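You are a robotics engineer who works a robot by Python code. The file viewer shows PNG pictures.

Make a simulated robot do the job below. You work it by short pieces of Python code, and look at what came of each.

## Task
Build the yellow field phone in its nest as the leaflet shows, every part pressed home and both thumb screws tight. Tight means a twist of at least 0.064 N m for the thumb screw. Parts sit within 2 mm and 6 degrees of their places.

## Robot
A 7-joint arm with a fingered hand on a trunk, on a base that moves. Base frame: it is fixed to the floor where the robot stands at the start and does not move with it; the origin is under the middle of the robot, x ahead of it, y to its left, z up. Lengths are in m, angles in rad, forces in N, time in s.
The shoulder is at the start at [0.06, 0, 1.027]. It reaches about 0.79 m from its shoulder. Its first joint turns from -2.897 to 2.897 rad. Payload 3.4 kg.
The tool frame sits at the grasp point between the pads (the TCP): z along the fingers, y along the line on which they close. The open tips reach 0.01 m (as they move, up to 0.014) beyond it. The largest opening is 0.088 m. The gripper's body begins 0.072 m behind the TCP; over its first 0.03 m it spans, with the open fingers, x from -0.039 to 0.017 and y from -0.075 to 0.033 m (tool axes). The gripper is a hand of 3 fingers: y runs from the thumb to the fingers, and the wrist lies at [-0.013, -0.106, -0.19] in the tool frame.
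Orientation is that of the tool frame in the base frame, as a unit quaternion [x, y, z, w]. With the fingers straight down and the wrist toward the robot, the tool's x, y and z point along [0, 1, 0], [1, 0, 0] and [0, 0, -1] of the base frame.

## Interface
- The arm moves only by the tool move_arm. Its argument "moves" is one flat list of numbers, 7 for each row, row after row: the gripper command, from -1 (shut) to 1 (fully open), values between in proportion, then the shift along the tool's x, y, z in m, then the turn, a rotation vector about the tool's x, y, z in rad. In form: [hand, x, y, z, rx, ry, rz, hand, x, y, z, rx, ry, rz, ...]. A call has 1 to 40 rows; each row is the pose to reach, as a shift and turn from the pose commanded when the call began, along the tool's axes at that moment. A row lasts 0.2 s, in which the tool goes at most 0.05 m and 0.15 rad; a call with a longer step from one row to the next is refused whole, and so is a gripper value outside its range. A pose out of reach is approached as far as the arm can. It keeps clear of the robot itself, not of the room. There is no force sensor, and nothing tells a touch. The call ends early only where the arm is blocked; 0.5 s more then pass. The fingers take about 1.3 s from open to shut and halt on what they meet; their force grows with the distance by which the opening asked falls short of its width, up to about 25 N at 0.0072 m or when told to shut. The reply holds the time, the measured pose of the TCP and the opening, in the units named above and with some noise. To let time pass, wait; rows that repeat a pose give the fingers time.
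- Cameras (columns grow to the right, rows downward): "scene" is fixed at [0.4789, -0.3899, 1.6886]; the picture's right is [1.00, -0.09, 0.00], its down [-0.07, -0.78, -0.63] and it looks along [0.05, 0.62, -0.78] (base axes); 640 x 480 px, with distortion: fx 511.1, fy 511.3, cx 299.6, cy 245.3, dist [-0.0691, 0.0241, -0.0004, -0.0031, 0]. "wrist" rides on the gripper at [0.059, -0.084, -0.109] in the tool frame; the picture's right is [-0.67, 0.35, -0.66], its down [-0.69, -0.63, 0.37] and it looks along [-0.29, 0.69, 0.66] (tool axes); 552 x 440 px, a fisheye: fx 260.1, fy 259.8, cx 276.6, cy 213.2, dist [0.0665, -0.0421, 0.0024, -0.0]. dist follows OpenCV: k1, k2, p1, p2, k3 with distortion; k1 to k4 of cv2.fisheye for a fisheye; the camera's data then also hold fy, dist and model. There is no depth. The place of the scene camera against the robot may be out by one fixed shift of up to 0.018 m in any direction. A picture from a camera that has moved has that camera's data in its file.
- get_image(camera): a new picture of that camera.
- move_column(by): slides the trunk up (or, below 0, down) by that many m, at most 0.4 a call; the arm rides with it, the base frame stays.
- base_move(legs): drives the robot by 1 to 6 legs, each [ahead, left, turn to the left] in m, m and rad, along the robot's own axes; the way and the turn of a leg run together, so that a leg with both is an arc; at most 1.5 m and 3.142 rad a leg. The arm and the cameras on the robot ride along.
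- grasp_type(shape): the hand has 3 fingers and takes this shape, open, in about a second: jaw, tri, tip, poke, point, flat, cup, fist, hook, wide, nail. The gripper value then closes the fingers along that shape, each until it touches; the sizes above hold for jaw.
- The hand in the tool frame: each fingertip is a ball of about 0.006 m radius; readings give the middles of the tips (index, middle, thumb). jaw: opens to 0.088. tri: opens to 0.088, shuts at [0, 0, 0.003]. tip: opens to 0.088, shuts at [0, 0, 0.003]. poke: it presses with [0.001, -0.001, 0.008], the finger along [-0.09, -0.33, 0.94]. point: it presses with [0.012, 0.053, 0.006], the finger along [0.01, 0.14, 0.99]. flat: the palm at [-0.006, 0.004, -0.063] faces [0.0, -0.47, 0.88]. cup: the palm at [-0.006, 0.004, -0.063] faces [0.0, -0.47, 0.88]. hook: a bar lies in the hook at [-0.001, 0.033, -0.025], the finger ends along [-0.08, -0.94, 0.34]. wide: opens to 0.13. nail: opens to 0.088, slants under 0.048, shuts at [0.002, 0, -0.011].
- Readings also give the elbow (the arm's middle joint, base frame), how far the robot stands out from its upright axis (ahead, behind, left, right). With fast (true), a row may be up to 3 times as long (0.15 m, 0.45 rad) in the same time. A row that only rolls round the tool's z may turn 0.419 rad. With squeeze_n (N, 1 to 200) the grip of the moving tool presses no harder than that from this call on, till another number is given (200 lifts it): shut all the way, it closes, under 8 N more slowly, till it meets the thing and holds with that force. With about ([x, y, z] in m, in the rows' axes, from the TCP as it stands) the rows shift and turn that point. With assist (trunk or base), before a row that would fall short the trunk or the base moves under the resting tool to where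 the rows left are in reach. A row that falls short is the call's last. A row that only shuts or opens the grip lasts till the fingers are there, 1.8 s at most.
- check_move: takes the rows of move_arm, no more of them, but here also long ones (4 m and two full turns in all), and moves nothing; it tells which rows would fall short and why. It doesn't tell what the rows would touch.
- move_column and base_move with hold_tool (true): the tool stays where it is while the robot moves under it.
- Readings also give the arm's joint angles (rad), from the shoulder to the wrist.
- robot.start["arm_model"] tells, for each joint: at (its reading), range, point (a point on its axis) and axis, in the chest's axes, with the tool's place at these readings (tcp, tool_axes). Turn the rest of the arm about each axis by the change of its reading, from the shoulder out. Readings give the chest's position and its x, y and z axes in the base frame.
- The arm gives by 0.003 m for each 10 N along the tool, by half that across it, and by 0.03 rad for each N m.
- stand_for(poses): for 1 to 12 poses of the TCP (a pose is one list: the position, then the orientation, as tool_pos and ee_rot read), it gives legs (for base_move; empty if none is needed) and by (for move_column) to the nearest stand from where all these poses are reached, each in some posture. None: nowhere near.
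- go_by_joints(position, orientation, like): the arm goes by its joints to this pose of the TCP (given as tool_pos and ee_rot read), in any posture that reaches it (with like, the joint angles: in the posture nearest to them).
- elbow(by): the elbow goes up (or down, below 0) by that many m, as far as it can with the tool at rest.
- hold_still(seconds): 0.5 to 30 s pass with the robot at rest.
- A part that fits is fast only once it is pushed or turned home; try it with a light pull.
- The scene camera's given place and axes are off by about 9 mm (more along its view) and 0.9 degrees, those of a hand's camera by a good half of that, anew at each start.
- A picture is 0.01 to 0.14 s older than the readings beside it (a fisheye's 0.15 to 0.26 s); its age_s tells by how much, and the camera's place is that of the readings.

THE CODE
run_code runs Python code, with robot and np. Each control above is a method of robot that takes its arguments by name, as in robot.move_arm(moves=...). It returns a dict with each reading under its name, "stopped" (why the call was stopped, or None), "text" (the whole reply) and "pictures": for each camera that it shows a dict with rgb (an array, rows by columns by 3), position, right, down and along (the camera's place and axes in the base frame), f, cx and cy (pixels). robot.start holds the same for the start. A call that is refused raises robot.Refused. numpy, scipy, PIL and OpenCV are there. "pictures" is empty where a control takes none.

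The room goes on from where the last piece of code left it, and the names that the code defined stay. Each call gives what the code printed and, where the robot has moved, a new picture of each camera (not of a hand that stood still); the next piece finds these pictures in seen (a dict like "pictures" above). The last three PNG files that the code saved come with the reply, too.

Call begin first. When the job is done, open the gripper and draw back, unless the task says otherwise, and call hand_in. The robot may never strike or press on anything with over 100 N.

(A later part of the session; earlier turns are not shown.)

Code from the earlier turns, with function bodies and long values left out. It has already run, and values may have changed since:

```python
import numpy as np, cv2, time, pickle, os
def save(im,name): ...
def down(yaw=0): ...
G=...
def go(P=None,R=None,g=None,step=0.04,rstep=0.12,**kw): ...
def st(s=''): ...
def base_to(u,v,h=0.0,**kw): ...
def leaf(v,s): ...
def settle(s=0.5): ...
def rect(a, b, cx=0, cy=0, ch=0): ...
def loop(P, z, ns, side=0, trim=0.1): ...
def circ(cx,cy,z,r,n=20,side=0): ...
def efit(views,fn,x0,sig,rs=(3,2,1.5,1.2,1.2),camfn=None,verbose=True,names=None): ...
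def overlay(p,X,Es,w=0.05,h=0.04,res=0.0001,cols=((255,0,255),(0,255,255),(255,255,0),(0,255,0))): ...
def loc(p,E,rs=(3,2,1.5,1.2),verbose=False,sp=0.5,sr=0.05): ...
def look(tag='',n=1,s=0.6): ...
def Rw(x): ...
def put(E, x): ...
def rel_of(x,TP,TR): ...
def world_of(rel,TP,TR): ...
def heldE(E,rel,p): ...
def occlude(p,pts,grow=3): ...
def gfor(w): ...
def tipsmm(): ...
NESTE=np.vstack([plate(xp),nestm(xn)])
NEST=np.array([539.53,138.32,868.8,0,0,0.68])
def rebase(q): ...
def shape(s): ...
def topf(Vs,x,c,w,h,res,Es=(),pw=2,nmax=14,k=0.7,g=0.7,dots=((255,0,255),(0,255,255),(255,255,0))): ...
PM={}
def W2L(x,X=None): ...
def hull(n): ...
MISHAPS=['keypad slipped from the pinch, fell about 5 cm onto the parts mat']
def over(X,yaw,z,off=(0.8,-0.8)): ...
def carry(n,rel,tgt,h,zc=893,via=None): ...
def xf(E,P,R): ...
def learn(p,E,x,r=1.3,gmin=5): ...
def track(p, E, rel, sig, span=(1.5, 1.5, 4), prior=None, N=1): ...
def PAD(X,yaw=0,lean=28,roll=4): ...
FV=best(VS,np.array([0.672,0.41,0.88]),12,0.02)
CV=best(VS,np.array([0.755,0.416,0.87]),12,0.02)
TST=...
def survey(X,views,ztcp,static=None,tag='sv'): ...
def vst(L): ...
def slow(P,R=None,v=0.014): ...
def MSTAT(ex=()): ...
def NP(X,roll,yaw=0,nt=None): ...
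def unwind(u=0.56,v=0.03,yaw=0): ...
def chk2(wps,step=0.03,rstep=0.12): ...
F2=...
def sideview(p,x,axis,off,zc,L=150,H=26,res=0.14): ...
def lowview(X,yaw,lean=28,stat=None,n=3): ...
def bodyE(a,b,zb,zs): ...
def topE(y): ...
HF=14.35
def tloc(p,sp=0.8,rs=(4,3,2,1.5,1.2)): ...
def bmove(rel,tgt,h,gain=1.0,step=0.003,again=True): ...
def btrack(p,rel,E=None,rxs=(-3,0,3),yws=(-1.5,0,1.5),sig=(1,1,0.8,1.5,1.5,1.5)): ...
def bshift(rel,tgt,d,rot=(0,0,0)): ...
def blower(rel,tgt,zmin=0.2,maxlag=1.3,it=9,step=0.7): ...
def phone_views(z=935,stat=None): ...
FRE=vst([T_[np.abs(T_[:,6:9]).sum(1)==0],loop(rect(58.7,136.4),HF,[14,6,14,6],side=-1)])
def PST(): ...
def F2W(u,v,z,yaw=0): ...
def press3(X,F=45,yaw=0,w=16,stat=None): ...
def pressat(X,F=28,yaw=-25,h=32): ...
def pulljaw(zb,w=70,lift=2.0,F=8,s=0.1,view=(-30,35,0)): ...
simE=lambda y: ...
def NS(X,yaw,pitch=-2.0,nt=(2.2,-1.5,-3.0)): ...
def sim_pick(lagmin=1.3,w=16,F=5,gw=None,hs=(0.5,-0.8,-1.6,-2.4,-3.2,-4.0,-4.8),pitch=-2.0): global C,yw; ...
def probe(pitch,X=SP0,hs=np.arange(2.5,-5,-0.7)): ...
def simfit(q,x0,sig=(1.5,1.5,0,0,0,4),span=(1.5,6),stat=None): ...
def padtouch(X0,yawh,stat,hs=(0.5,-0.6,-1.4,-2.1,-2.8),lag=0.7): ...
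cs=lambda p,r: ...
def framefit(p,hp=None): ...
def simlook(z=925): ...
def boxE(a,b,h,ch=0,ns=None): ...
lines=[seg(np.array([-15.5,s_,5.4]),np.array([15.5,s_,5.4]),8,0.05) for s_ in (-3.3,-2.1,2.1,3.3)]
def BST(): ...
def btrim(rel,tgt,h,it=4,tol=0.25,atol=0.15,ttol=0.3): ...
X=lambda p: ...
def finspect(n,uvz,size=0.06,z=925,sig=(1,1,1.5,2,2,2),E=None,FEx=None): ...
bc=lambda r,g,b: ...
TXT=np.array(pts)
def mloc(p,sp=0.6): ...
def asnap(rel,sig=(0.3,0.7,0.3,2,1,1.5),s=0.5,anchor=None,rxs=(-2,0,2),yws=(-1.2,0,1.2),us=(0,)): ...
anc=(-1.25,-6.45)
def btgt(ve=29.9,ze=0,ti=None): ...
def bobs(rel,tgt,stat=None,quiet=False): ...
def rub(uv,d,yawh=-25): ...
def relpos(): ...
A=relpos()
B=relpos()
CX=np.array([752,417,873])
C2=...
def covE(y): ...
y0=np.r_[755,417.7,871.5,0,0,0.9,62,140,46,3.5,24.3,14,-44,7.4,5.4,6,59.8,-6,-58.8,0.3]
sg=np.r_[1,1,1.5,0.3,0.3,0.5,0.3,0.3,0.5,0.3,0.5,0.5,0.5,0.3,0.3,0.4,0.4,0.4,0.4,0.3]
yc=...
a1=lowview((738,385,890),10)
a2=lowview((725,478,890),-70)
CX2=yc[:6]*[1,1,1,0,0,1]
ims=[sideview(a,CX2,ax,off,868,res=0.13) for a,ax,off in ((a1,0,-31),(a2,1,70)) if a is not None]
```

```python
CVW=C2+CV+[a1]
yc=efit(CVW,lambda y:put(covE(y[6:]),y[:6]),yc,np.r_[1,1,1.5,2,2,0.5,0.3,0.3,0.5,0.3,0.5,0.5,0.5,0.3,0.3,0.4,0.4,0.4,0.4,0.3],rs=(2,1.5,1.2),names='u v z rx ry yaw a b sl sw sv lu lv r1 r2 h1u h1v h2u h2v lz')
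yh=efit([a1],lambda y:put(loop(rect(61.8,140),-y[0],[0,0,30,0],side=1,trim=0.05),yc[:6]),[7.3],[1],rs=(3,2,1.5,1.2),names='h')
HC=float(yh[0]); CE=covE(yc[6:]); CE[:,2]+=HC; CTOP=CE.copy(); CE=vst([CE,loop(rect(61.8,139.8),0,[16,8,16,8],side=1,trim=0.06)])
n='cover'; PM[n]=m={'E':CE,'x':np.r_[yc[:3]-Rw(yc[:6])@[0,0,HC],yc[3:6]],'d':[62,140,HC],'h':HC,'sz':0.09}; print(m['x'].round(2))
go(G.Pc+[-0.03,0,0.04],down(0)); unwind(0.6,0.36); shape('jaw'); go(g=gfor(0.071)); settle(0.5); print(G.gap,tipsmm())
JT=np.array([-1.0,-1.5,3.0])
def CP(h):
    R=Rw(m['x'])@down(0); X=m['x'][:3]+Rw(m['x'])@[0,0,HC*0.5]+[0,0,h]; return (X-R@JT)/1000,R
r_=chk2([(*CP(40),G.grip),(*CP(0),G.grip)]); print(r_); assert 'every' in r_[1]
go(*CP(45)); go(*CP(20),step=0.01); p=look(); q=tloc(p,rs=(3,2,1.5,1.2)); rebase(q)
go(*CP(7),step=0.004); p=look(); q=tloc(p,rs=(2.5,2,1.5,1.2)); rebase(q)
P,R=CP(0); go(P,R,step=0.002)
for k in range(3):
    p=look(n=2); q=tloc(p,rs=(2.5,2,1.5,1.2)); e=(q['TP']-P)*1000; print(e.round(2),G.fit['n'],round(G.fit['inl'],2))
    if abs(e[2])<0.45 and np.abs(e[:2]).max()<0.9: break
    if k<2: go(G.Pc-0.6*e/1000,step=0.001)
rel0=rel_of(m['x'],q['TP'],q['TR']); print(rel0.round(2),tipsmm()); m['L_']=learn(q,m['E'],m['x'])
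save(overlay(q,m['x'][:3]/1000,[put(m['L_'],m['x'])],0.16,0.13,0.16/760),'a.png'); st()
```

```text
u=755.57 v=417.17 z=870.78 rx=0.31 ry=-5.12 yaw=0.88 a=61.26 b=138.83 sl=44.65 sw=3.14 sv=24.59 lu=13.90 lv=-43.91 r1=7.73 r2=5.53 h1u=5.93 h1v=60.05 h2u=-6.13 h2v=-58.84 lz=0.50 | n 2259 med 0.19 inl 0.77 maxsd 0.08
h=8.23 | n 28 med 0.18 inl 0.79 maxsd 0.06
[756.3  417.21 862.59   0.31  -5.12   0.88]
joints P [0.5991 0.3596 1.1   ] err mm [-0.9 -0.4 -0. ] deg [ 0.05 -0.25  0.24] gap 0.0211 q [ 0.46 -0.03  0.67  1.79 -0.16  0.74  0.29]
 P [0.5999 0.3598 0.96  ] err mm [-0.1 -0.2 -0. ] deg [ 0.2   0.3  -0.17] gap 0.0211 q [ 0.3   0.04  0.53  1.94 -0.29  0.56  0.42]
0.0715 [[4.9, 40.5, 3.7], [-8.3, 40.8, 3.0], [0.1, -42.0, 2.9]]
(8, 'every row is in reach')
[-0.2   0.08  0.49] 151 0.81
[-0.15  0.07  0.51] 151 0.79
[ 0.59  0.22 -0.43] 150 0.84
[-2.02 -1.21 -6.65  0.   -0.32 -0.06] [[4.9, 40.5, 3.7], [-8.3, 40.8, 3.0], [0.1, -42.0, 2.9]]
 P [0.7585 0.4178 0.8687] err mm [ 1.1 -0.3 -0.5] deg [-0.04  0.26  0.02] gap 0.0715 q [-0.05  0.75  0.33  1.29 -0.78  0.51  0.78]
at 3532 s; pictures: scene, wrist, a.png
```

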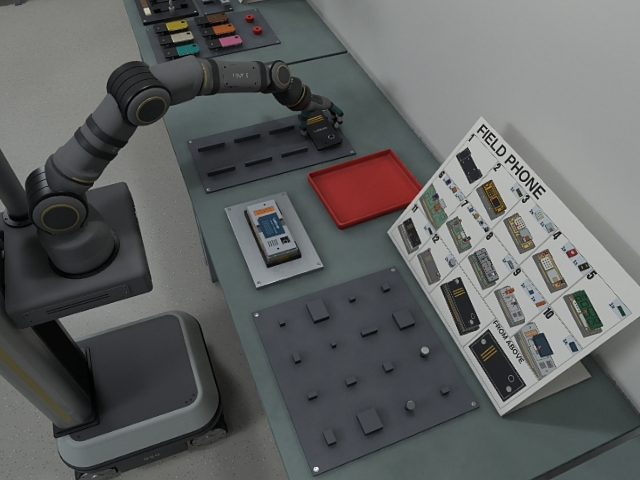

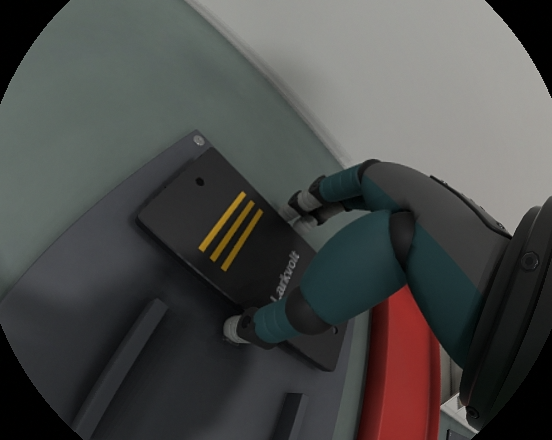

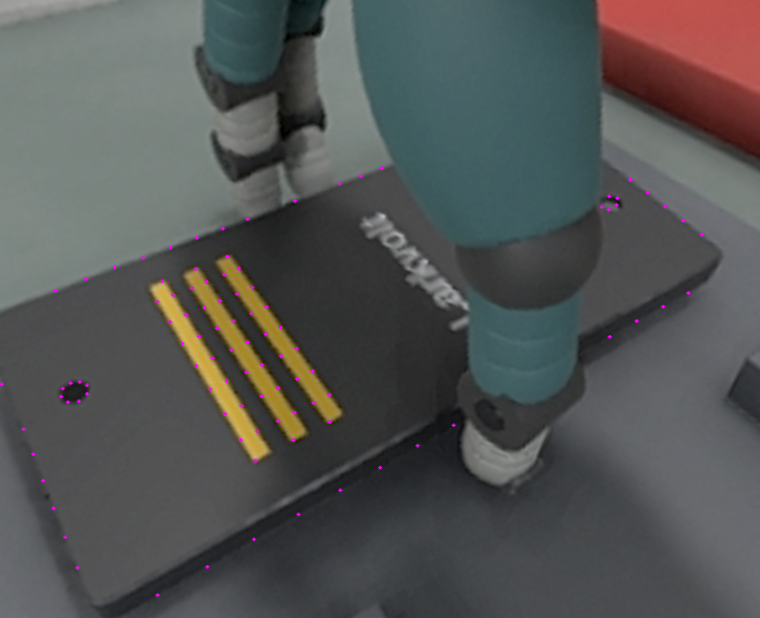

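```python
go(g=-1,squeeze_n=7); p=look(); rel=btrack(p,rel0,rxs=(0,),yws=(-1,0,1),sig=(2,1,0.5,1,1,1.5)); print(G.gap,rel.round(2),G.fit['n'],G.fit['inl'],tipsmm())
go(G.Pc+[0,0,0.012],step=0.003)
for s_ in (0.5,2.5):
    p=look(s=s_); rel=btrack(p,rel,rxs=(-2,0,2),yws=(-1,0,1),sig=(1,1,0.6,1.5,1.5,1.5)); print(G.gap,rel.round(2),G.fit['n'],round(G.fit['inl'],2))
save(overlay(p,m['x'][:3]/1000+[0,0,0.012],[heldE(m['L_'],rel,p)],0.16,0.13,0.16/760),'a.png'); print(tipsmm())
```

```text
0.0576 [-0.21 -1.   -6.44  0.21  0.5  -0.01] 93 0.989247311827957 [[5.5, 35.0, 3.4], [-9.6, 35.1, 4.1], [0.3, -36.1, 2.6]]
0.0577 [ 0.01 -1.02 -6.6   1.48  0.52 -0.09] 92 0.95
0.0576 [-0.02 -1.42 -6.46  0.19  0.28 -0.24] 93 0.94
[[3.3, 34.2, 2.6], [-9.2, 35.5, 3.1], [-0.1, -35.8, 2.8]]
at 3538 s; pictures: scene, wrist, a.png
```

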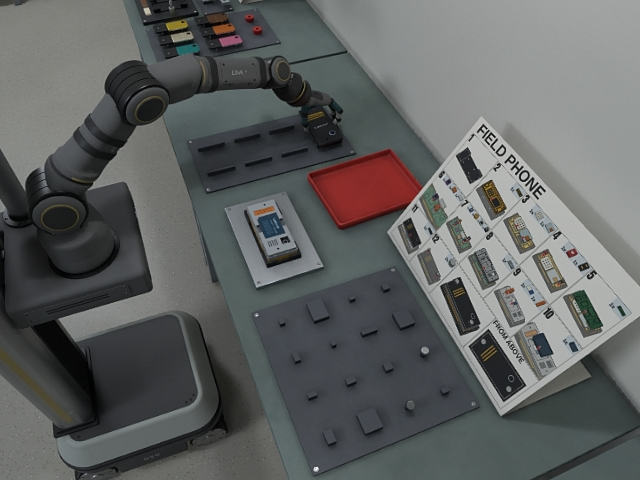

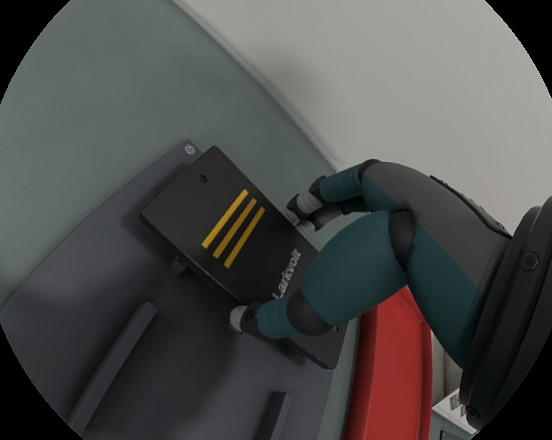

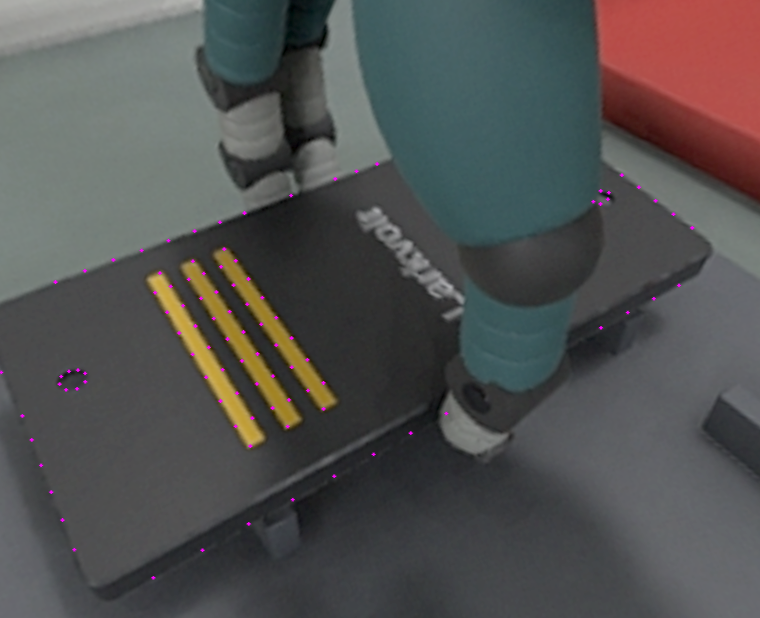

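```python
G.area='phone'; m['gone']=True
SIDE=vst([loop(rect(61.8,140),0,[0,8,24,0],side=1,trim=0.06),loop(rect(62,140),-9.0,[0,0,24,0],side=1,trim=0.25)])
def CST(): return vst([NESTE,put(vst([SIDE,G.FE]),G.XF)])
def bobs(rel,tgt,stat=None,quiet=False):
    p=look('hold'); r0=rel.copy(); r0[[0,2]]=0.5*(r0[[0,2]]+np.array(anc)); rel=btrack(p,r0,rxs=(-1.5,0,1.5),yws=(-0.7,0.7),sig=(0.6,0.8,0.5,1.5,1,1.5)); f1=G.fit
    o=occlude(p,heldE(hull(n),rel,p)[:,:3]); q=loc(o,CST() if stat is None else stat); f2=G.fit; G.o_=q; q=dict(q); q['mask']=p['mask']
    w=world_of(rel,q['TP'],q['TR']); d=w-tgt; d[5]=(d[5]+180)%360-180; G.q_=q; G.d=d
    if not quiet: print('part n%d i%.2f loc n%d i%.2f'%(f1['n'],f1['inl'],f2['n'],f2['inl']),'| off',d.round(2),'lag %.1f'%((q['TP']-G.Pc)[2]*1000),G.gap,'rel',rel.round(1))
    return rel
anc=(0.0,-6.5); tgt=F2W(0,0,8.1); carry(n,rel,tgt,27,zc=912)
p=look(); rel=btrack(p,rel,rxs=(-4,-2,0,2,4),yws=(-1,0,1)); rel=bobs(rel,tgt); rebase(G.q_)
xs=efit([loc(G.o_,NESTE)],lambda x:put(vst([SIDE,G.FE]),x),G.XF,[0.6,0.6,0,0,0,0.4],verbose=False); print('frame now',(xs-NEST).round(2),'was',(G.XF-NEST).round(2),G.fit['n'],G.fit['inl'])
rel=bmove(rel,tgt,14)
q=G.q_; save(overlay(q,tgt[:3]/1000+[0,0,0.008],[heldE(m['L_'],rel,q),vst([NESTE,put(SIDE,G.XF)])],0.19,0.15,0.19/900),'a.png'); st()
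```

```text
part n87 i0.94 loc n169 i0.87 | off [ 0.94 -0.72 27.23 -0.22  0.21  0.22] lag 0.2 0.0576 rel [-0.1 -1.5 -6.4  0.1  0.2 -0.3]
frame now [-0.56 -0.39  9.24  0.    0.    0.01] was [-0.49 -0.46  9.24  0.    0.   -0.03] 42 0.7619047619047619
part n93 i0.94 loc n164 i0.82 | off [ 0.23  0.77 13.33 -2.45  0.2   0.28] lag -0.4 0.0594 rel [-0.2 -1.1 -6.7 -2.5  0.5 -0.2]
 P [0.5401 0.1394 0.9062] err mm [ 1.  -0.1 -0.3] deg [ 0.23 -0.19  0.22] gap 0.0594 q [ 1.31 -0.01  0.81  2.17  0.69  0.5  -1.05]
at 3549 s; pictures: scene, wrist, a.png
```

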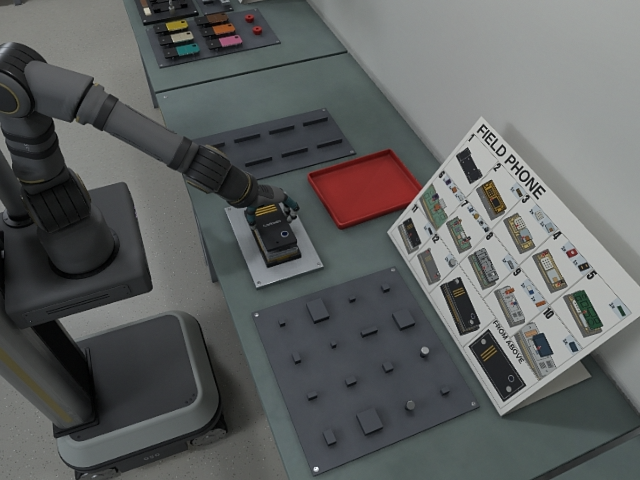

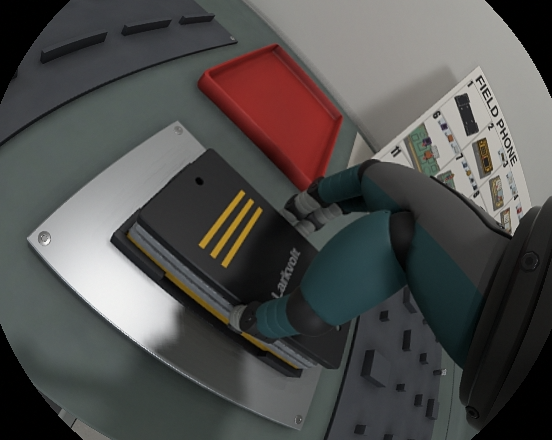

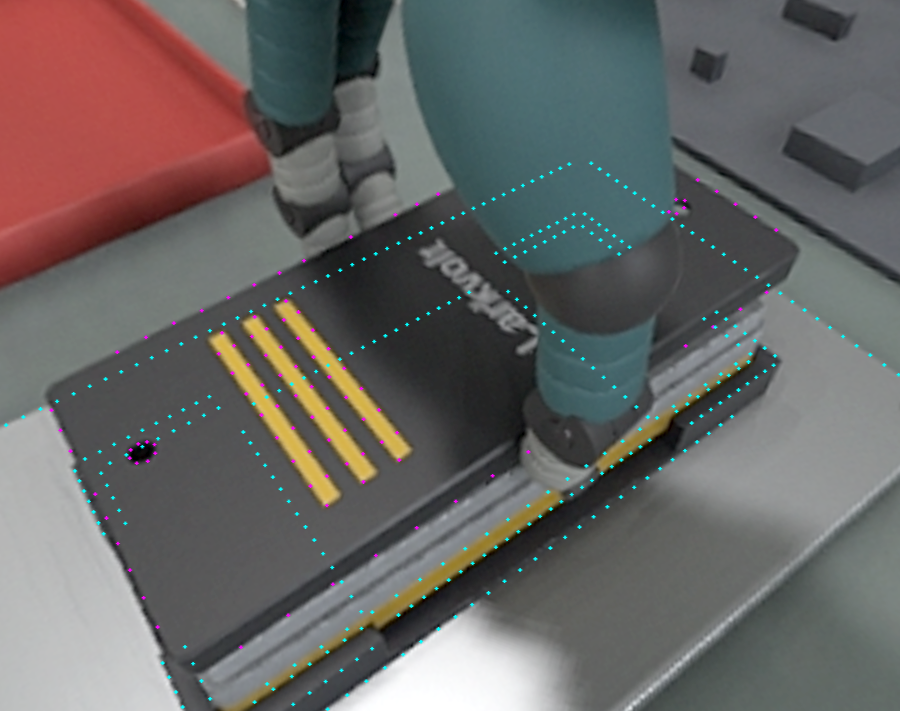

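```python
rel=bmove(rel,tgt,9,0.7); rel=btrim(rel,tgt,7.6,it=4,tol=0.25,atol=0.2,ttol=0.6); rel=blower(rel,tgt,zmin=0.3,maxlag=1.4,it=14)
q=G.q_; save(np.hstack([overlay(q,F2W(*c)[:3]/1000,[heldE(m['L_'],rel,q)],0.05,0.05,0.05/500) for c in ((-28,62,10),(-28,-58,10))]),'a.png')
```

```text
part n93 i0.95 loc n154 i0.82 | off [-0.42  0.3   8.62  0.64  0.16 -0.48] lag -0.8 0.0594 rel [-0.1 -1.3 -6.7 -1.6  0.7 -0.5]
part n93 i0.97 loc n158 i0.84 | off [ 0.02  0.06  7.57  0.3   0.25 -0.08] lag -1.1 0.0594 rel [-0.2 -1.3 -6.7 -1.4  0.6 -0.6]
part n93 i0.97 loc n160 i0.84 | off [ 0.01  0.04  7.6   0.3   0.26 -0.07] lag -0.4 0.0594 rel [-0.2 -1.3 -6.7 -1.4  0.6 -0.6]
part n91 i0.97 loc n166 i0.84 | off [ 0.63 -0.4   6.29  0.4   0.23  0.66] lag -1.0 0.0594 rel [-0.1 -1.7 -6.7 -1.3  0.6  0.2]
part n90 i0.93 loc n152 i0.85 | off [ 0.21  0.08  6.17  0.44  0.36 -0.09] lag -0.4 0.0594 rel [-0.1 -1.6 -6.7 -1.3  0.7 -0.1]
part n90 i0.97 loc n161 i0.86 | off [ 0.28 -0.25  5.13  0.45  0.31 -0.17] lag -0.7 0.0594 rel [-0.  -1.5 -6.7 -1.3  0.7 -0.2]
part n91 i0.98 loc n160 i0.86 | off [-0.26  0.06  5.04  0.2   0.32 -0.31] lag -0.1 0.0594 rel [-0.1 -1.5 -6.7 -1.5  0.7 -0.3]
part n90 i1.00 loc n156 i0.88 | off [0.4  0.03 3.81 0.39 0.4  0.25] lag -0.6 0.0594 rel [ 0.  -1.5 -6.7 -1.2  0.8 -0.2]
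part n89 i0.97 loc n159 i0.89 | off [-0.02 -0.27  3.7   0.38  0.32  0.18] lag -0.1 0.0595 rel [ 0.1 -1.3 -6.7 -1.2  0.8 -0.3]
part n90 i0.86 loc n161 i0.85 | off [-0.23 -0.19  2.62  0.38  0.45  0.15] lag -0.6 0.0595 rel [-0.  -1.5 -6.6 -1.2  0.9 -0.3]
part n90 i0.89 loc n162 i0.87 | off [-0.28 -0.13  2.48  0.26  0.33  0.21] lag -0.0 0.0595 rel [-0.  -1.6 -6.6 -1.4  0.8  0.2]
part n89 i0.92 loc n163 i0.85 | off [ 0.22 -0.2   1.21 -0.14  0.25  0.01] lag -0.4 0.0595 rel [ 0.  -1.6 -6.7 -1.8  0.7  0. ]
part n89 i0.92 loc n159 i0.87 | off [-0.01 -0.29  1.02 -0.17  0.33  0.23] lag 0.0 0.0595 rel [ 0.2 -1.7 -6.7 -1.8  0.8  0.2]
part n88 i0.93 loc n164 i0.85 | off [ 0.21  0.   -0.07  0.34  0.42  0.12] lag -0.3 0.0589 rel [ 0.2 -1.6 -6.7 -1.3  0.9  0.1]
at 3565 s; pictures: scene, wrist, a.png
```

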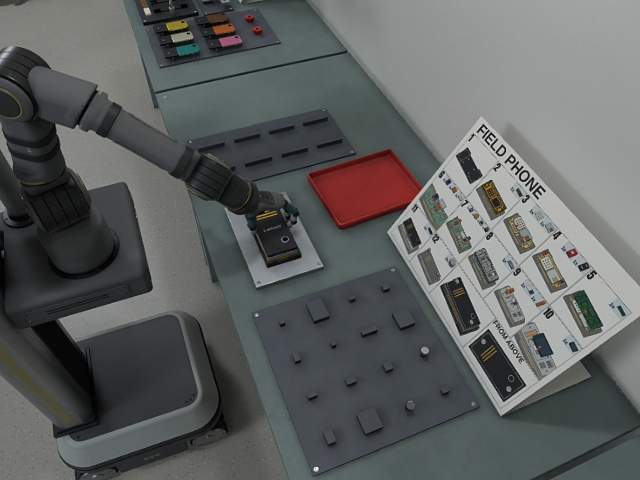

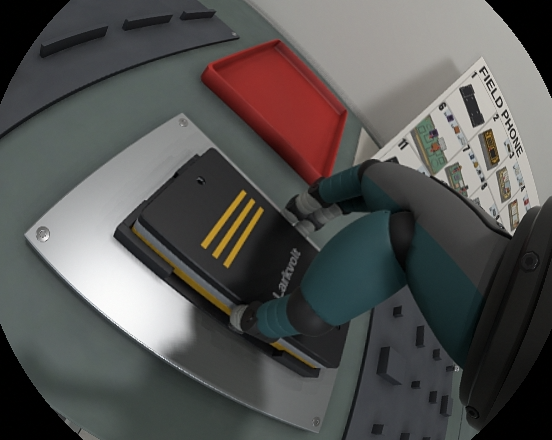

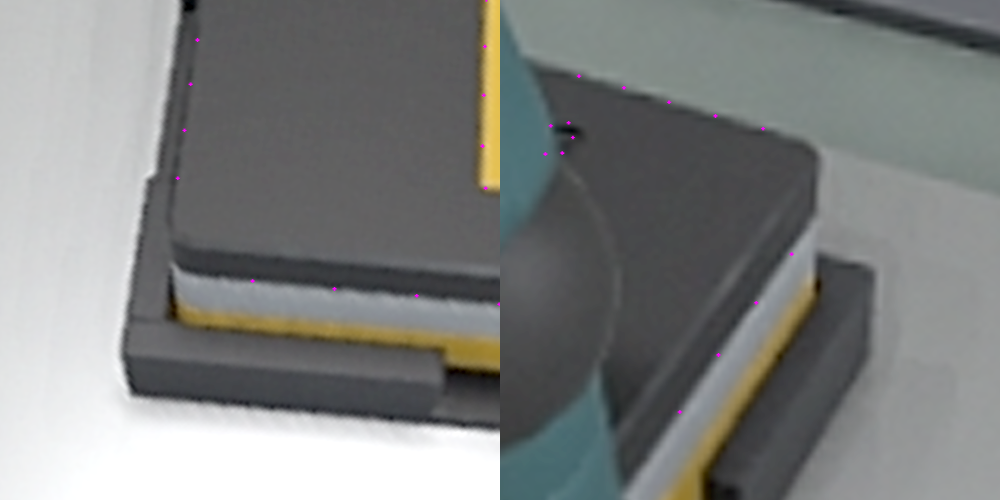

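```python
rel=bshift(rel,tgt,[0,0,-0.8]); go(g=gfor(0.072)); settle(0.6); go(G.Pc+[0,0,0.01],step=0.004); go(G.Pc+[0,0,0.03],step=0.015)
HT=8.1+HC; CT=CTOP.copy(); CT[:,2]+=8.1; G.FE=CT
press3(F2W(0,0,HT),F=45); press3(F2W(0,45,HT),F=35); press3(F2W(-6,-45,HT),F=35)
shape('nail'); go(g=gfor(0.02)); PV=phone_views(z=938)
x=efit(PV,lambda x:put(CTOP,x),F2W(0,0,8.1),[1,1,1,1,1,1],names='u v z rx ry yaw'); print(W2L(x,G.XF).round(2),(x-NEST).round(2))
save(topf(PV,x*[1,1,0,0,0,1],[0,0,x[2]+HC],160,80,0.14),'a.png'); st()
```

```text
part n91 i0.93 loc n158 i0.86 | off [ 0.27  0.17 -0.34  0.14  0.63  0.02] lag -0.2 0.0591 rel [ 0.5 -1.5 -6.4 -1.5  1.1 -0.1]
press3 (sink mm, N): [(0.1, 6), (0.9, 21), (0.4, 30), (0.4, 45)] [[6.9, 13.4, 3.3], [-6.6, 14.9, 3.6], [0.9, -14.4, 1.9]]
press3 (sink mm, N): [(-0.1, 6), (-0.5, 13), (1.2, 30), (1.1, 35)] [[7.9, 13.4, 2.7], [-7.2, 14.0, 2.8], [-0.6, -14.3, 2.6]]
press3 (sink mm, N): [(0.0, 6), (1.7, 20), (0.7, 21), (1.0, 36)] [[6.5, 14.1, 2.8], [-7.7, 14.4, 3.3], [0.8, -14.3, 2.9]]
u=539.43 v=138.14 z=886.06 rx=0.14 ry=0.03 yaw=0.79 | n 955 med 0.24 inl 0.70 maxsd 0.10
[0.4  0.27 8.02 0.14 0.03 0.14] [-0.1  -0.18 17.26  0.14  0.03  0.11]
 P [0.5999 0.2124 0.9355] err mm [ 0.9 -1.1 -2.5] deg [-0.02  0.36 -0.01] gap 0.0209 q [ 1.2   1.09  1.53  1.42 -0.5   1.32 -1.15]
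at 3636 s; pictures: scene, wrist, a.png
```

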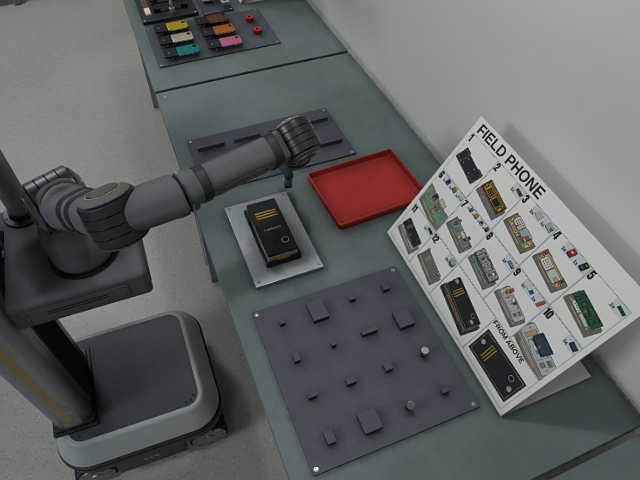

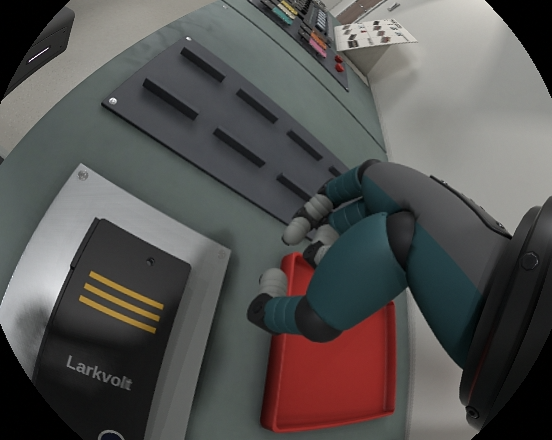

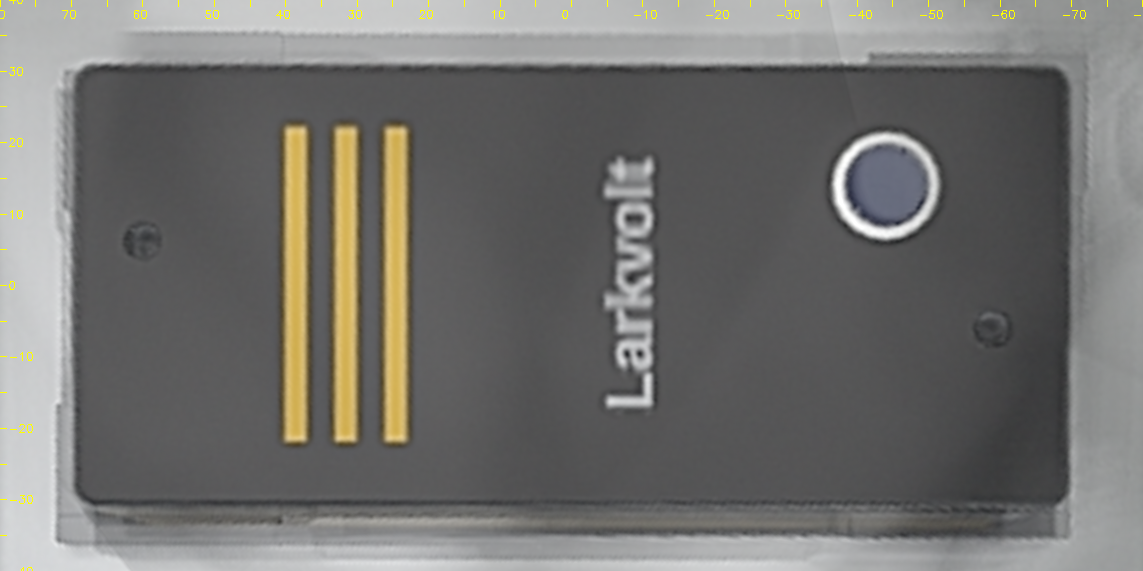

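```python
G.XF=np.r_[x[:2],x[2]-8.1,0,0,x[5]]; G.FE=CT[~((np.hypot(CT[:,0]-6,CT[:,1]-60)<3)|(np.hypot(CT[:,0]+6,CT[:,1]+59)<3))]
go([0.56,0.2,0.99],down(0)); base_to(0.086,-0.03); unwind(0.56,0.03)
pulljaw(12.3,view=(-30,30,6),lift=2.2); st()
```

```text
base [ 0.087 -0.034  0.001]
joints P [0.5603 0.0292 1.1002] err mm [ 0.3 -0.8  0.2] deg [0.02 0.16 0.24] gap 0.0209 q [-0.1  -0.12  0.06  1.91 -0.13  0.72  0.22]
 P [0.5612 0.0306 0.9588] err mm [ 1.2  0.6 -1.2] deg [-0.16  0.02 -0.26] gap 0.0209 q [-0.1  -0.08  0.06  2.06 -0.19  0.53  0.3 ]
gap 0.056 hand up 0.42
gap 0.056 hand up 1.26
gap 0.056 hand up 2.60
 P [0.5414 0.1388 0.9381] err mm [ 0.2 -0.4  0.3] deg [ 0.23 -0.11 -0.14] gap 0.0727 q [-0.22  0.01  0.28  2.04 -0.56  0.57  0.88]
at 3672 s; pictures: scene, wrist, a.png
```

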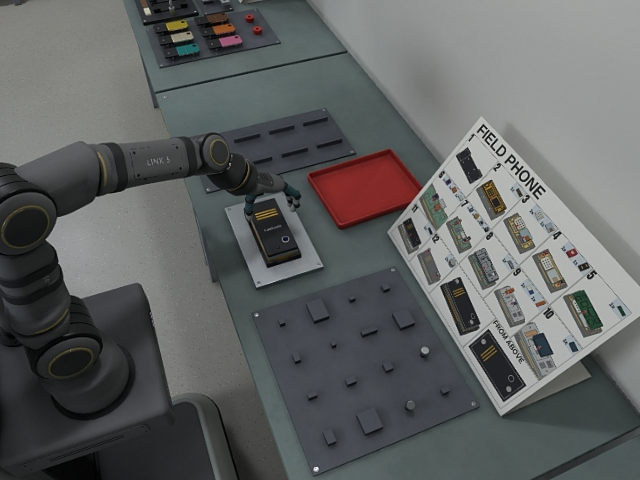

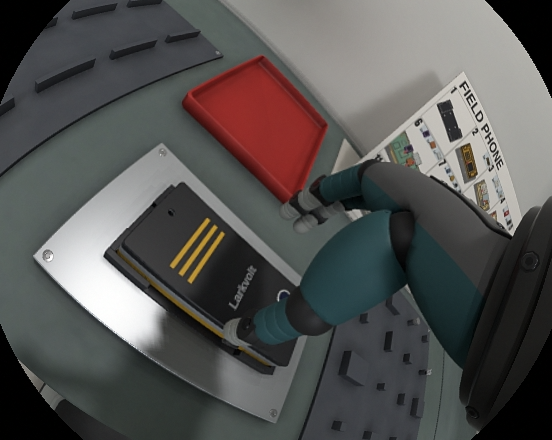

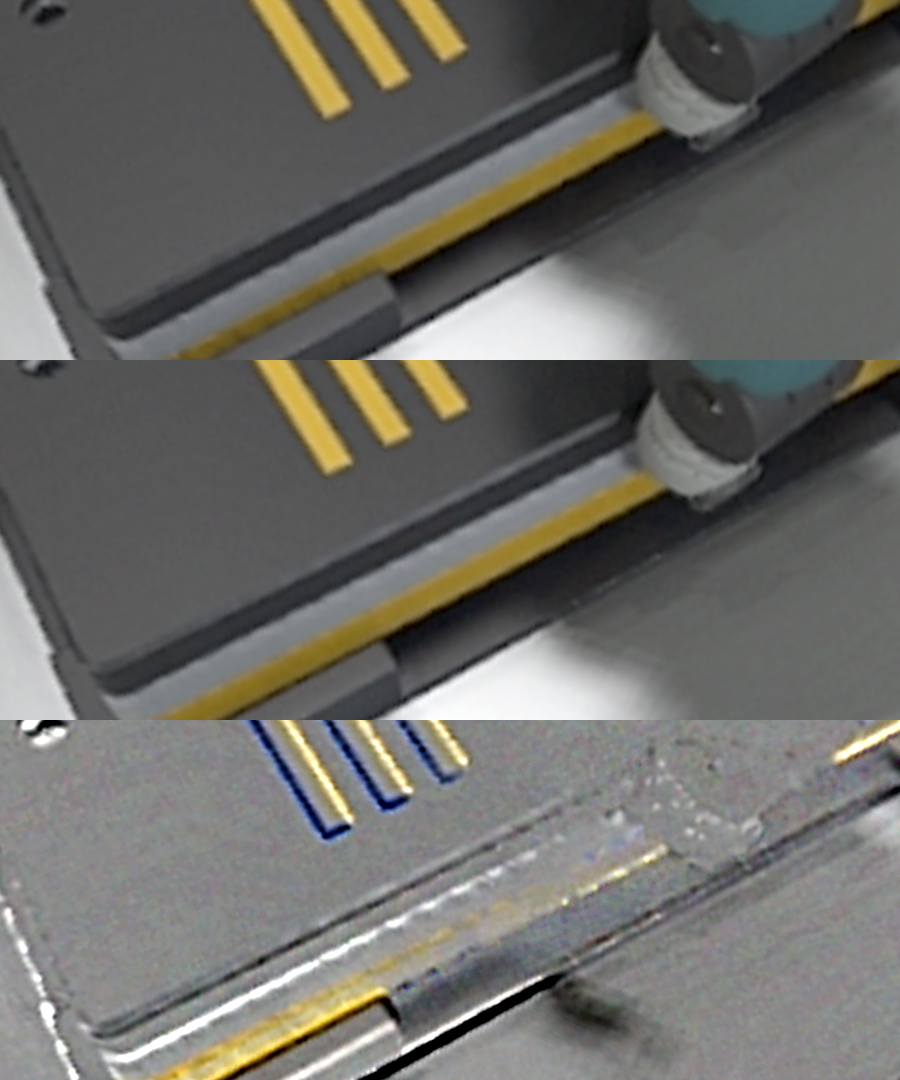

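```python
G.area='mat'; go([0.6,-0.05,0.95],down(0)); shape('nail'); go(g=gfor(0.02))
S1=survey([633,-285],((-75,20,35),(-40,-10,20),(-20,20,50),(0,-40,5),(30,-30,-25)),903,MSTAT())
S2=survey([704,-211],((-10,-50,10),(-40,-20,30),(-75,10,35),(-90,-20,0)),903,MSTAT())
scE=lambda r,h:vst([circ(0,0,h,r,24),circ(0,0,0,r,24,side=1)])
YS=[]
for V_,c in ((S1+S2,(633,-285)),(S1+S2,(704,-211))):
    y=efit(V_,lambda y:put(scE(y[3],y[4]),[y[0],y[1],y[2]-y[4],0,0,0]),[*c,873.7,7,7],[1.5,1.5,1.5,0.5,1.5],rs=(4,3,2,1.5,1.2),names='u v ztop r h'); YS.append(y)
a1=lowview((655,-300,890),10,stat=MSTAT())
ims=[overlay(a1,np.r_[YS[0][:2],866]/1000,E_,0.035,0.035,0.035/400) for E_ in ([],[put(scE(*YS[0][3:5]),[*YS[0][:2],YS[0][2]-YS[0][4],0,0,0])])]
save(np.hstack(ims+[overlay(S1[1],np.r_[YS[0][:2],872]/1000,[],0.035,0.035,0.035/400)]),'a.png'); st()
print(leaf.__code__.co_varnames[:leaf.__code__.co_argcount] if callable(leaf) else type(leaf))
```

```text
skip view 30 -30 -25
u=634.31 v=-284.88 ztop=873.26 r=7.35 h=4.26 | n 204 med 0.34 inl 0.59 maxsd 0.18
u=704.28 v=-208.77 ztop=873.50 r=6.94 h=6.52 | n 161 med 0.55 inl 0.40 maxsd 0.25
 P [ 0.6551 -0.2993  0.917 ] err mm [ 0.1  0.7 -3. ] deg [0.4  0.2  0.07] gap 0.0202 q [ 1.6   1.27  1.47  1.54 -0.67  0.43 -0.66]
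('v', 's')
at 3702 s; pictures: scene, wrist, a.png
```

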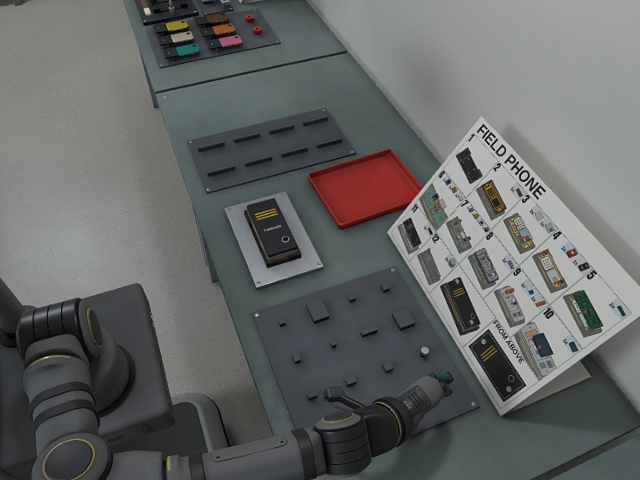

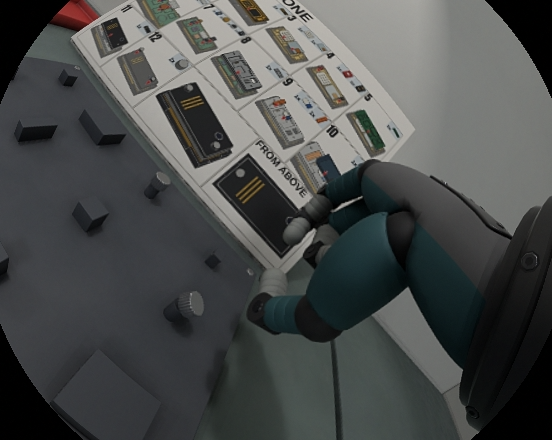

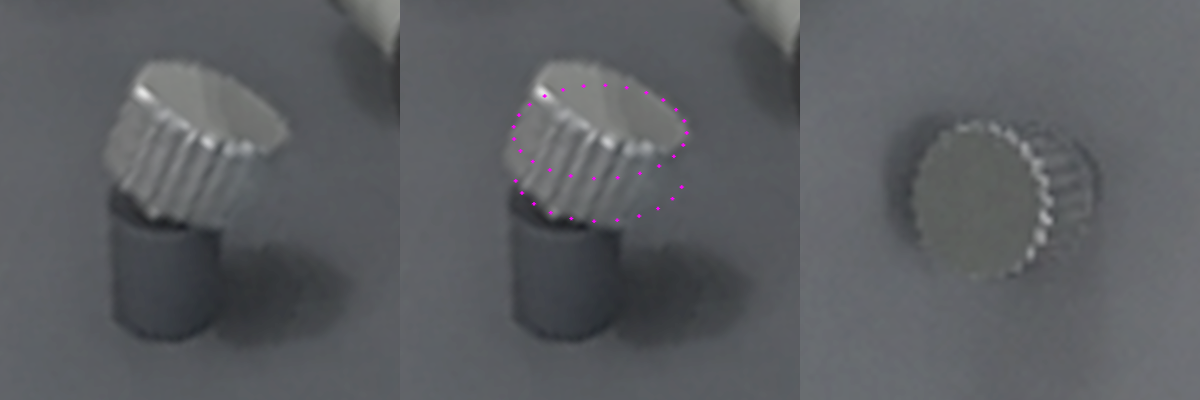

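```python
MISHAPS.append('the other thumb screw was found leaning 25 deg in its holder after the SIM attempts next to it')
def scfit(V_,c,t0):
    b=None
    for rx in t0[0]:
        for ry in t0[1]:
            y=efit(V_,lambda y:put(xf(scE(y[5],y[6]),np.array([0,0,-y[6]]),np.eye(3)),[*y[:5],0]),[c[0]+ry*0.12,c[1]-rx*0.12,874.5,rx,ry,7,8],[1.5,1.5,1.5,6,6,0.3,0.7],rs=(4,3,2,1.5,1.2),verbose=False); s=G.fit['n']*G.fit['inl']
            if b is None or s>b[0]: b=(s,y,G.fit)
    print(b[1].round(2),b[2]['n'],round(b[2]['inl'],2)); return b[1]
scT=lambda y:put(xf(scE(y[5],y[6]),np.array([0,0,-y[6]]),np.eye(3)),[*y[:5],0])
V1=S1+S2+[a1]; y1=scfit(V1,(634,-283),((15,25),(-10,0,10))); y2=scfit(V1,(704,-209),((-8,0,8),(-8,0,8)))
row=lambda y,Vs:np.hstack([overlay(p,np.r_[y[:2],y[2]-4]/1000,[scT(y)],0.028,0.028,0.028/230) for p in Vs])
save(np.vstack([row(y1,S1[:4]+[a1]),row(y2,S2[:4]+[a1])]),'a.png')
p=S2[1]; X=np.array([790,-10,885])/1000
save(np.hstack([overlay(a1,np.array([795,v_,890])/1000,[],0.16,0.13,0.16/600) for v_ in (10,-120)]),'b.png')
```

```text
[ 634.34 -286.07  875.2    21.55   -0.27    6.77    7.72] 275 0.78
[ 703.98 -207.27  874.08   -2.08   -5.53    6.51    7.83] 230 0.65
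at 3702 s; pictures: a.png, b.png
```

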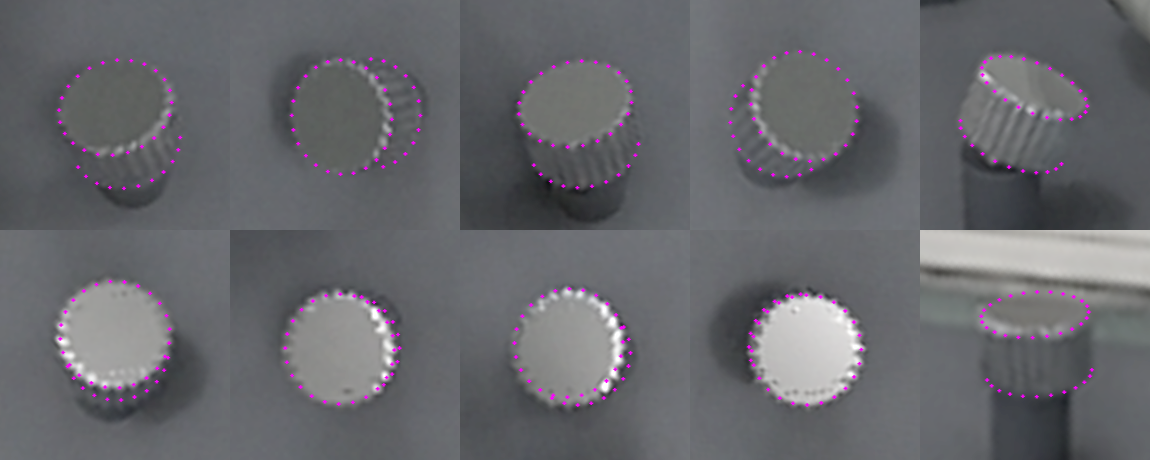

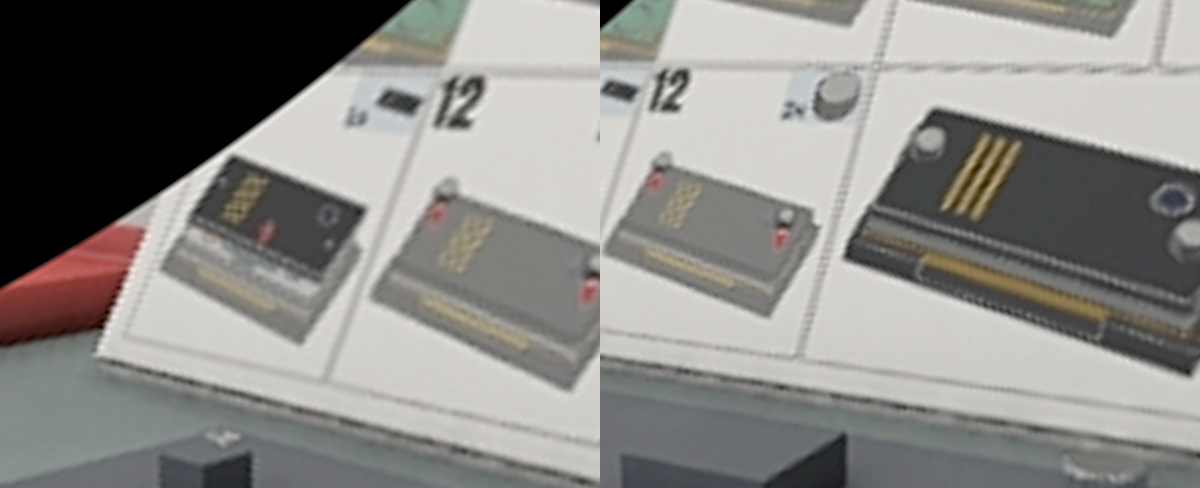

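```python
go(G.Pc+[-0.03,0.05,0.04],down(0)); unwind(0.56,-0.08)
y2b=efit(V1,lambda y:scT(np.r_[y,6.8,7.9]),y2[:5],[1,1,0.3,2,2],rs=(2,1.5,1.2),names='u v z rx ry')
n='scr'; HEAD=vst([circ(0,0,7.9,6.8,28),circ(0,0,0,6.8,28,side=1)])
PM[n]=m={'E':HEAD,'x':np.r_[y2b[:2]+[0.15,0],866.35,0,0,0],'d':[14,14,7.9],'h':7.9,'sz':0.04}
PM['scr1']={'E':xf(scE(6.8,7.8),np.array([0,0,-7.8]),np.eye(3)),'x':np.r_[y1[:5],0]}
go(*over(m['x'],-60,925)); shape('tri')
for w_ in (22,12,22):
    go(g=gfor(w_/1000)); settle(0.5); print(w_,G.gap,tipsmm())
```

```text
joints P [ 0.5594 -0.0803  1.1002] err mm [-0.6 -0.3  0.2] deg [ 0.02  0.16 -0.01] gap 0.0202 q [ 0.14 -0.12 -0.05  1.9   0.16  0.73 -0.27]
 P [ 0.5602 -0.0791  0.9606] err mm [0.2 0.9 0.6] deg [-0.14 -0.39 -0.1 ] gap 0.0202 q [ 0.13 -0.07 -0.06  2.05  0.22  0.53 -0.34]
u=704.15 v=-207.23 z=873.99 rx=0.57 ry=-0.19 | n 238 med 0.38 inl 0.52 maxsd 0.44
22 0.0221 [[6.9, 16.1, 2.9], [-7.9, 17.3, 2.7], [-0.2, -18.1, 2.8]]
12 0.0118 [[6.9, 12.3, 3.3], [-7.4, 12.0, 3.1], [0.2, -12.8, 3.2]]
22 0.0209 [[7.1, 16.5, 3.2], [-7.6, 16.7, 3.0], [-0.1, -16.9, 3.0]]
at 3723 s; pictures: scene, wrist
```

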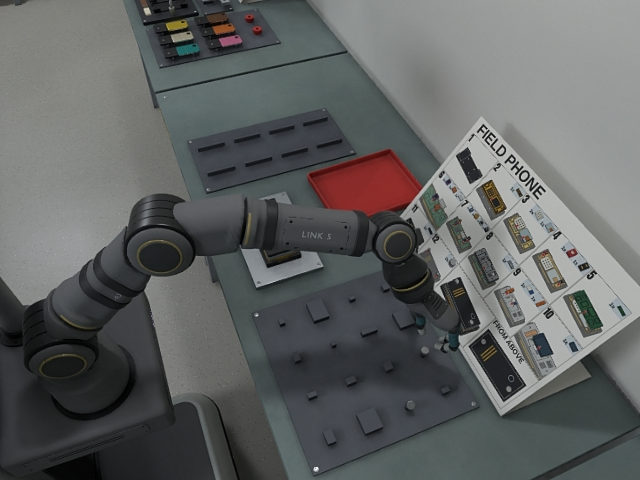

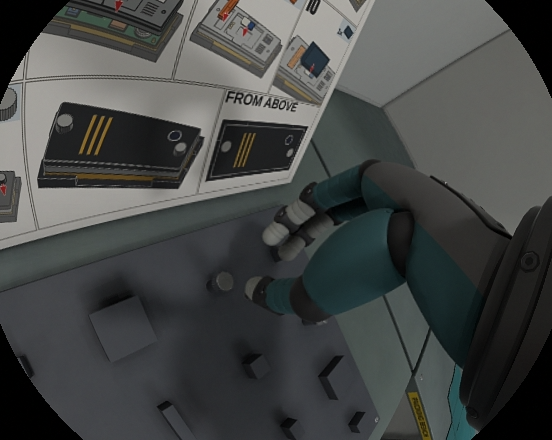

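```python
ST=np.array([-0.2,0.6,3.0]); C=m['x'][:3]+[0,0,5.6]; yw=-60
go(*NP(C+[0,0,16],0,yw,ST),step=0.01); p=look(); q=mloc(p); rebase(q)
go(*NP(C+[0,0,6],0,yw,ST),step=0.004); p=look(); q=mloc(p); rebase(q)
P,R=NP(C,0,yw,ST); go(P,R,step=0.002)
for k in range(3):
    p=look(n=2); q=mloc(p); e=(q['TP']-P)*1000; print(e.round(2),G.fit['n'],round(G.fit['inl'],2))
    if abs(e[2])<0.4 and np.abs(e[:2]).max()<0.7: break
    if k<2: go(G.Pc-0.6*e/1000,step=0.001)
rel0=rel_of(m['x'],q['TP'],q['TR']); print(rel0.round(2),tipsmm()); m['L_']=learn(q,m['E'],m['x'])
cz=lambda p,r: overlay(p,p['TP']+p['TR']@[0,0,0.008],[heldE(m['E'],r,p)],0.036,0.04,0.036/300)
G.T=[cz(q,rel0)]
go(g=gfor(0.006),squeeze_n=5); p=look(); print(G.gap,tipsmm()); G.T.append(cz(p,rel0))
go(G.Pc+[0,0,0.008],step=0.002); p=look(); print(G.gap); G.T.append(cz(p,rel0))
go(G.Pc+[0,0,0.012],step=0.003); p=look(n=2); print(G.gap,tipsmm()); G.T.append(cz(p,rel0))
save(np.hstack(G.T),'a.png')
```

```text
[ 0.15 -0.28 -0.91] 195 0.84
[ 0.26  0.11 -0.17] 199 0.81
[ 0.55 -0.44 -8.44  0.25  0.09 60.24] [[7.1, 16.5, 3.2], [-7.6, 16.7, 3.0], [-0.1, -16.9, 3.0]]
0.0089 [[6.9, 11.4, 2.6], [-7.6, 11.6, 3.2], [-0.3, -10.2, 3.0]]
0.01
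0.0095 [[6.6, 10.0, 2.7], [-6.8, 9.4, 2.8], [-0.2, -9.8, 3.0]]
at 3735 s; pictures: scene, wrist, a.png
```

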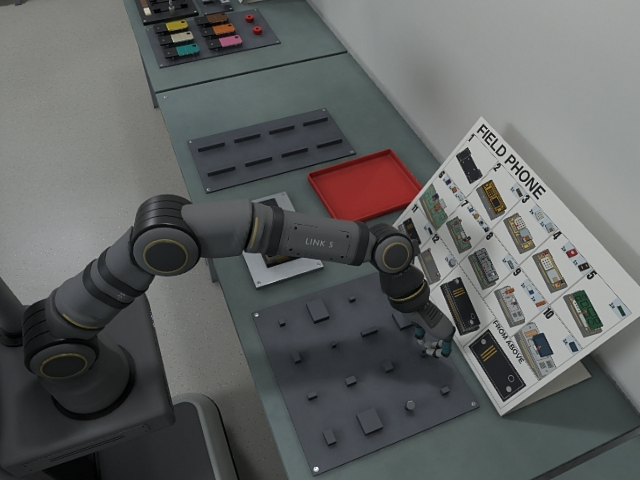

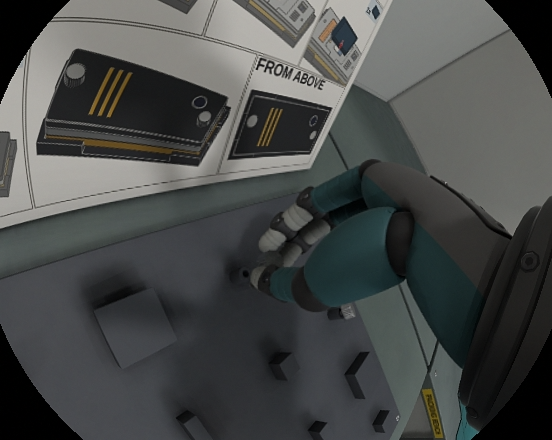

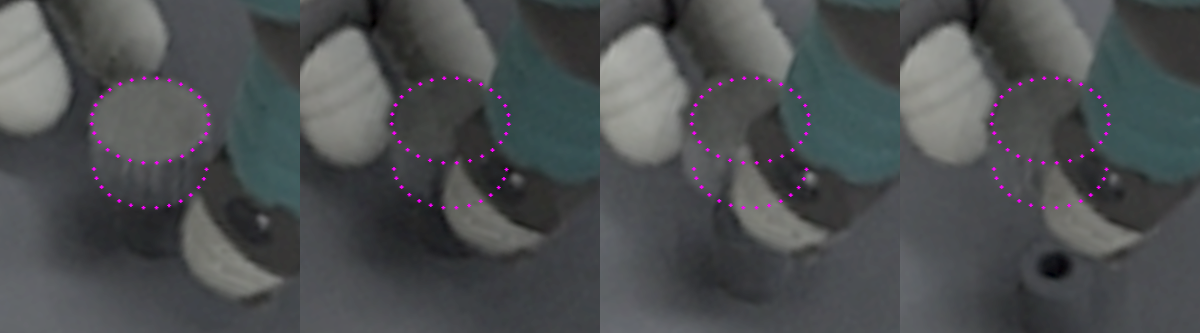

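```python
m['gone']=True; G.area='phone'; g0=G.gap
go([G.Pc[0],G.Pc[1],0.915],step=0.008); slow([0.595,0.17,0.915],down(0),v=0.02); print(G.gap)
go([0.592,0.17,0.892],step=0.008); p=look(n=4); print(G.gap,tipsmm())
r=track(p,m['E'],rel0+[0.5,0,0,0,0,0],(0.7,0.7,0.3,5,5,0),span=(0.8,0.8,0.01)); print(r.round(2),G.fit['n'],G.fit['inl'])
X=p['TP']+p['TR']@[0,0,0.008]
save(np.hstack([overlay(p,X,E_,0.032,0.036,0.032/460) for E_ in ([],[heldE(m['E'],r,p)])]),'a.png')
```

```text
0.0094
0.0094 [[6.6, 10.0, 2.7], [-6.6, 10.7, 3.1], [-0.2, -9.8, 3.0]]
[ 2.59 -0.56 -8.29 -3.33 -2.6  60.23] 10 0.9
at 3742 s; pictures: scene, wrist, a.png
```

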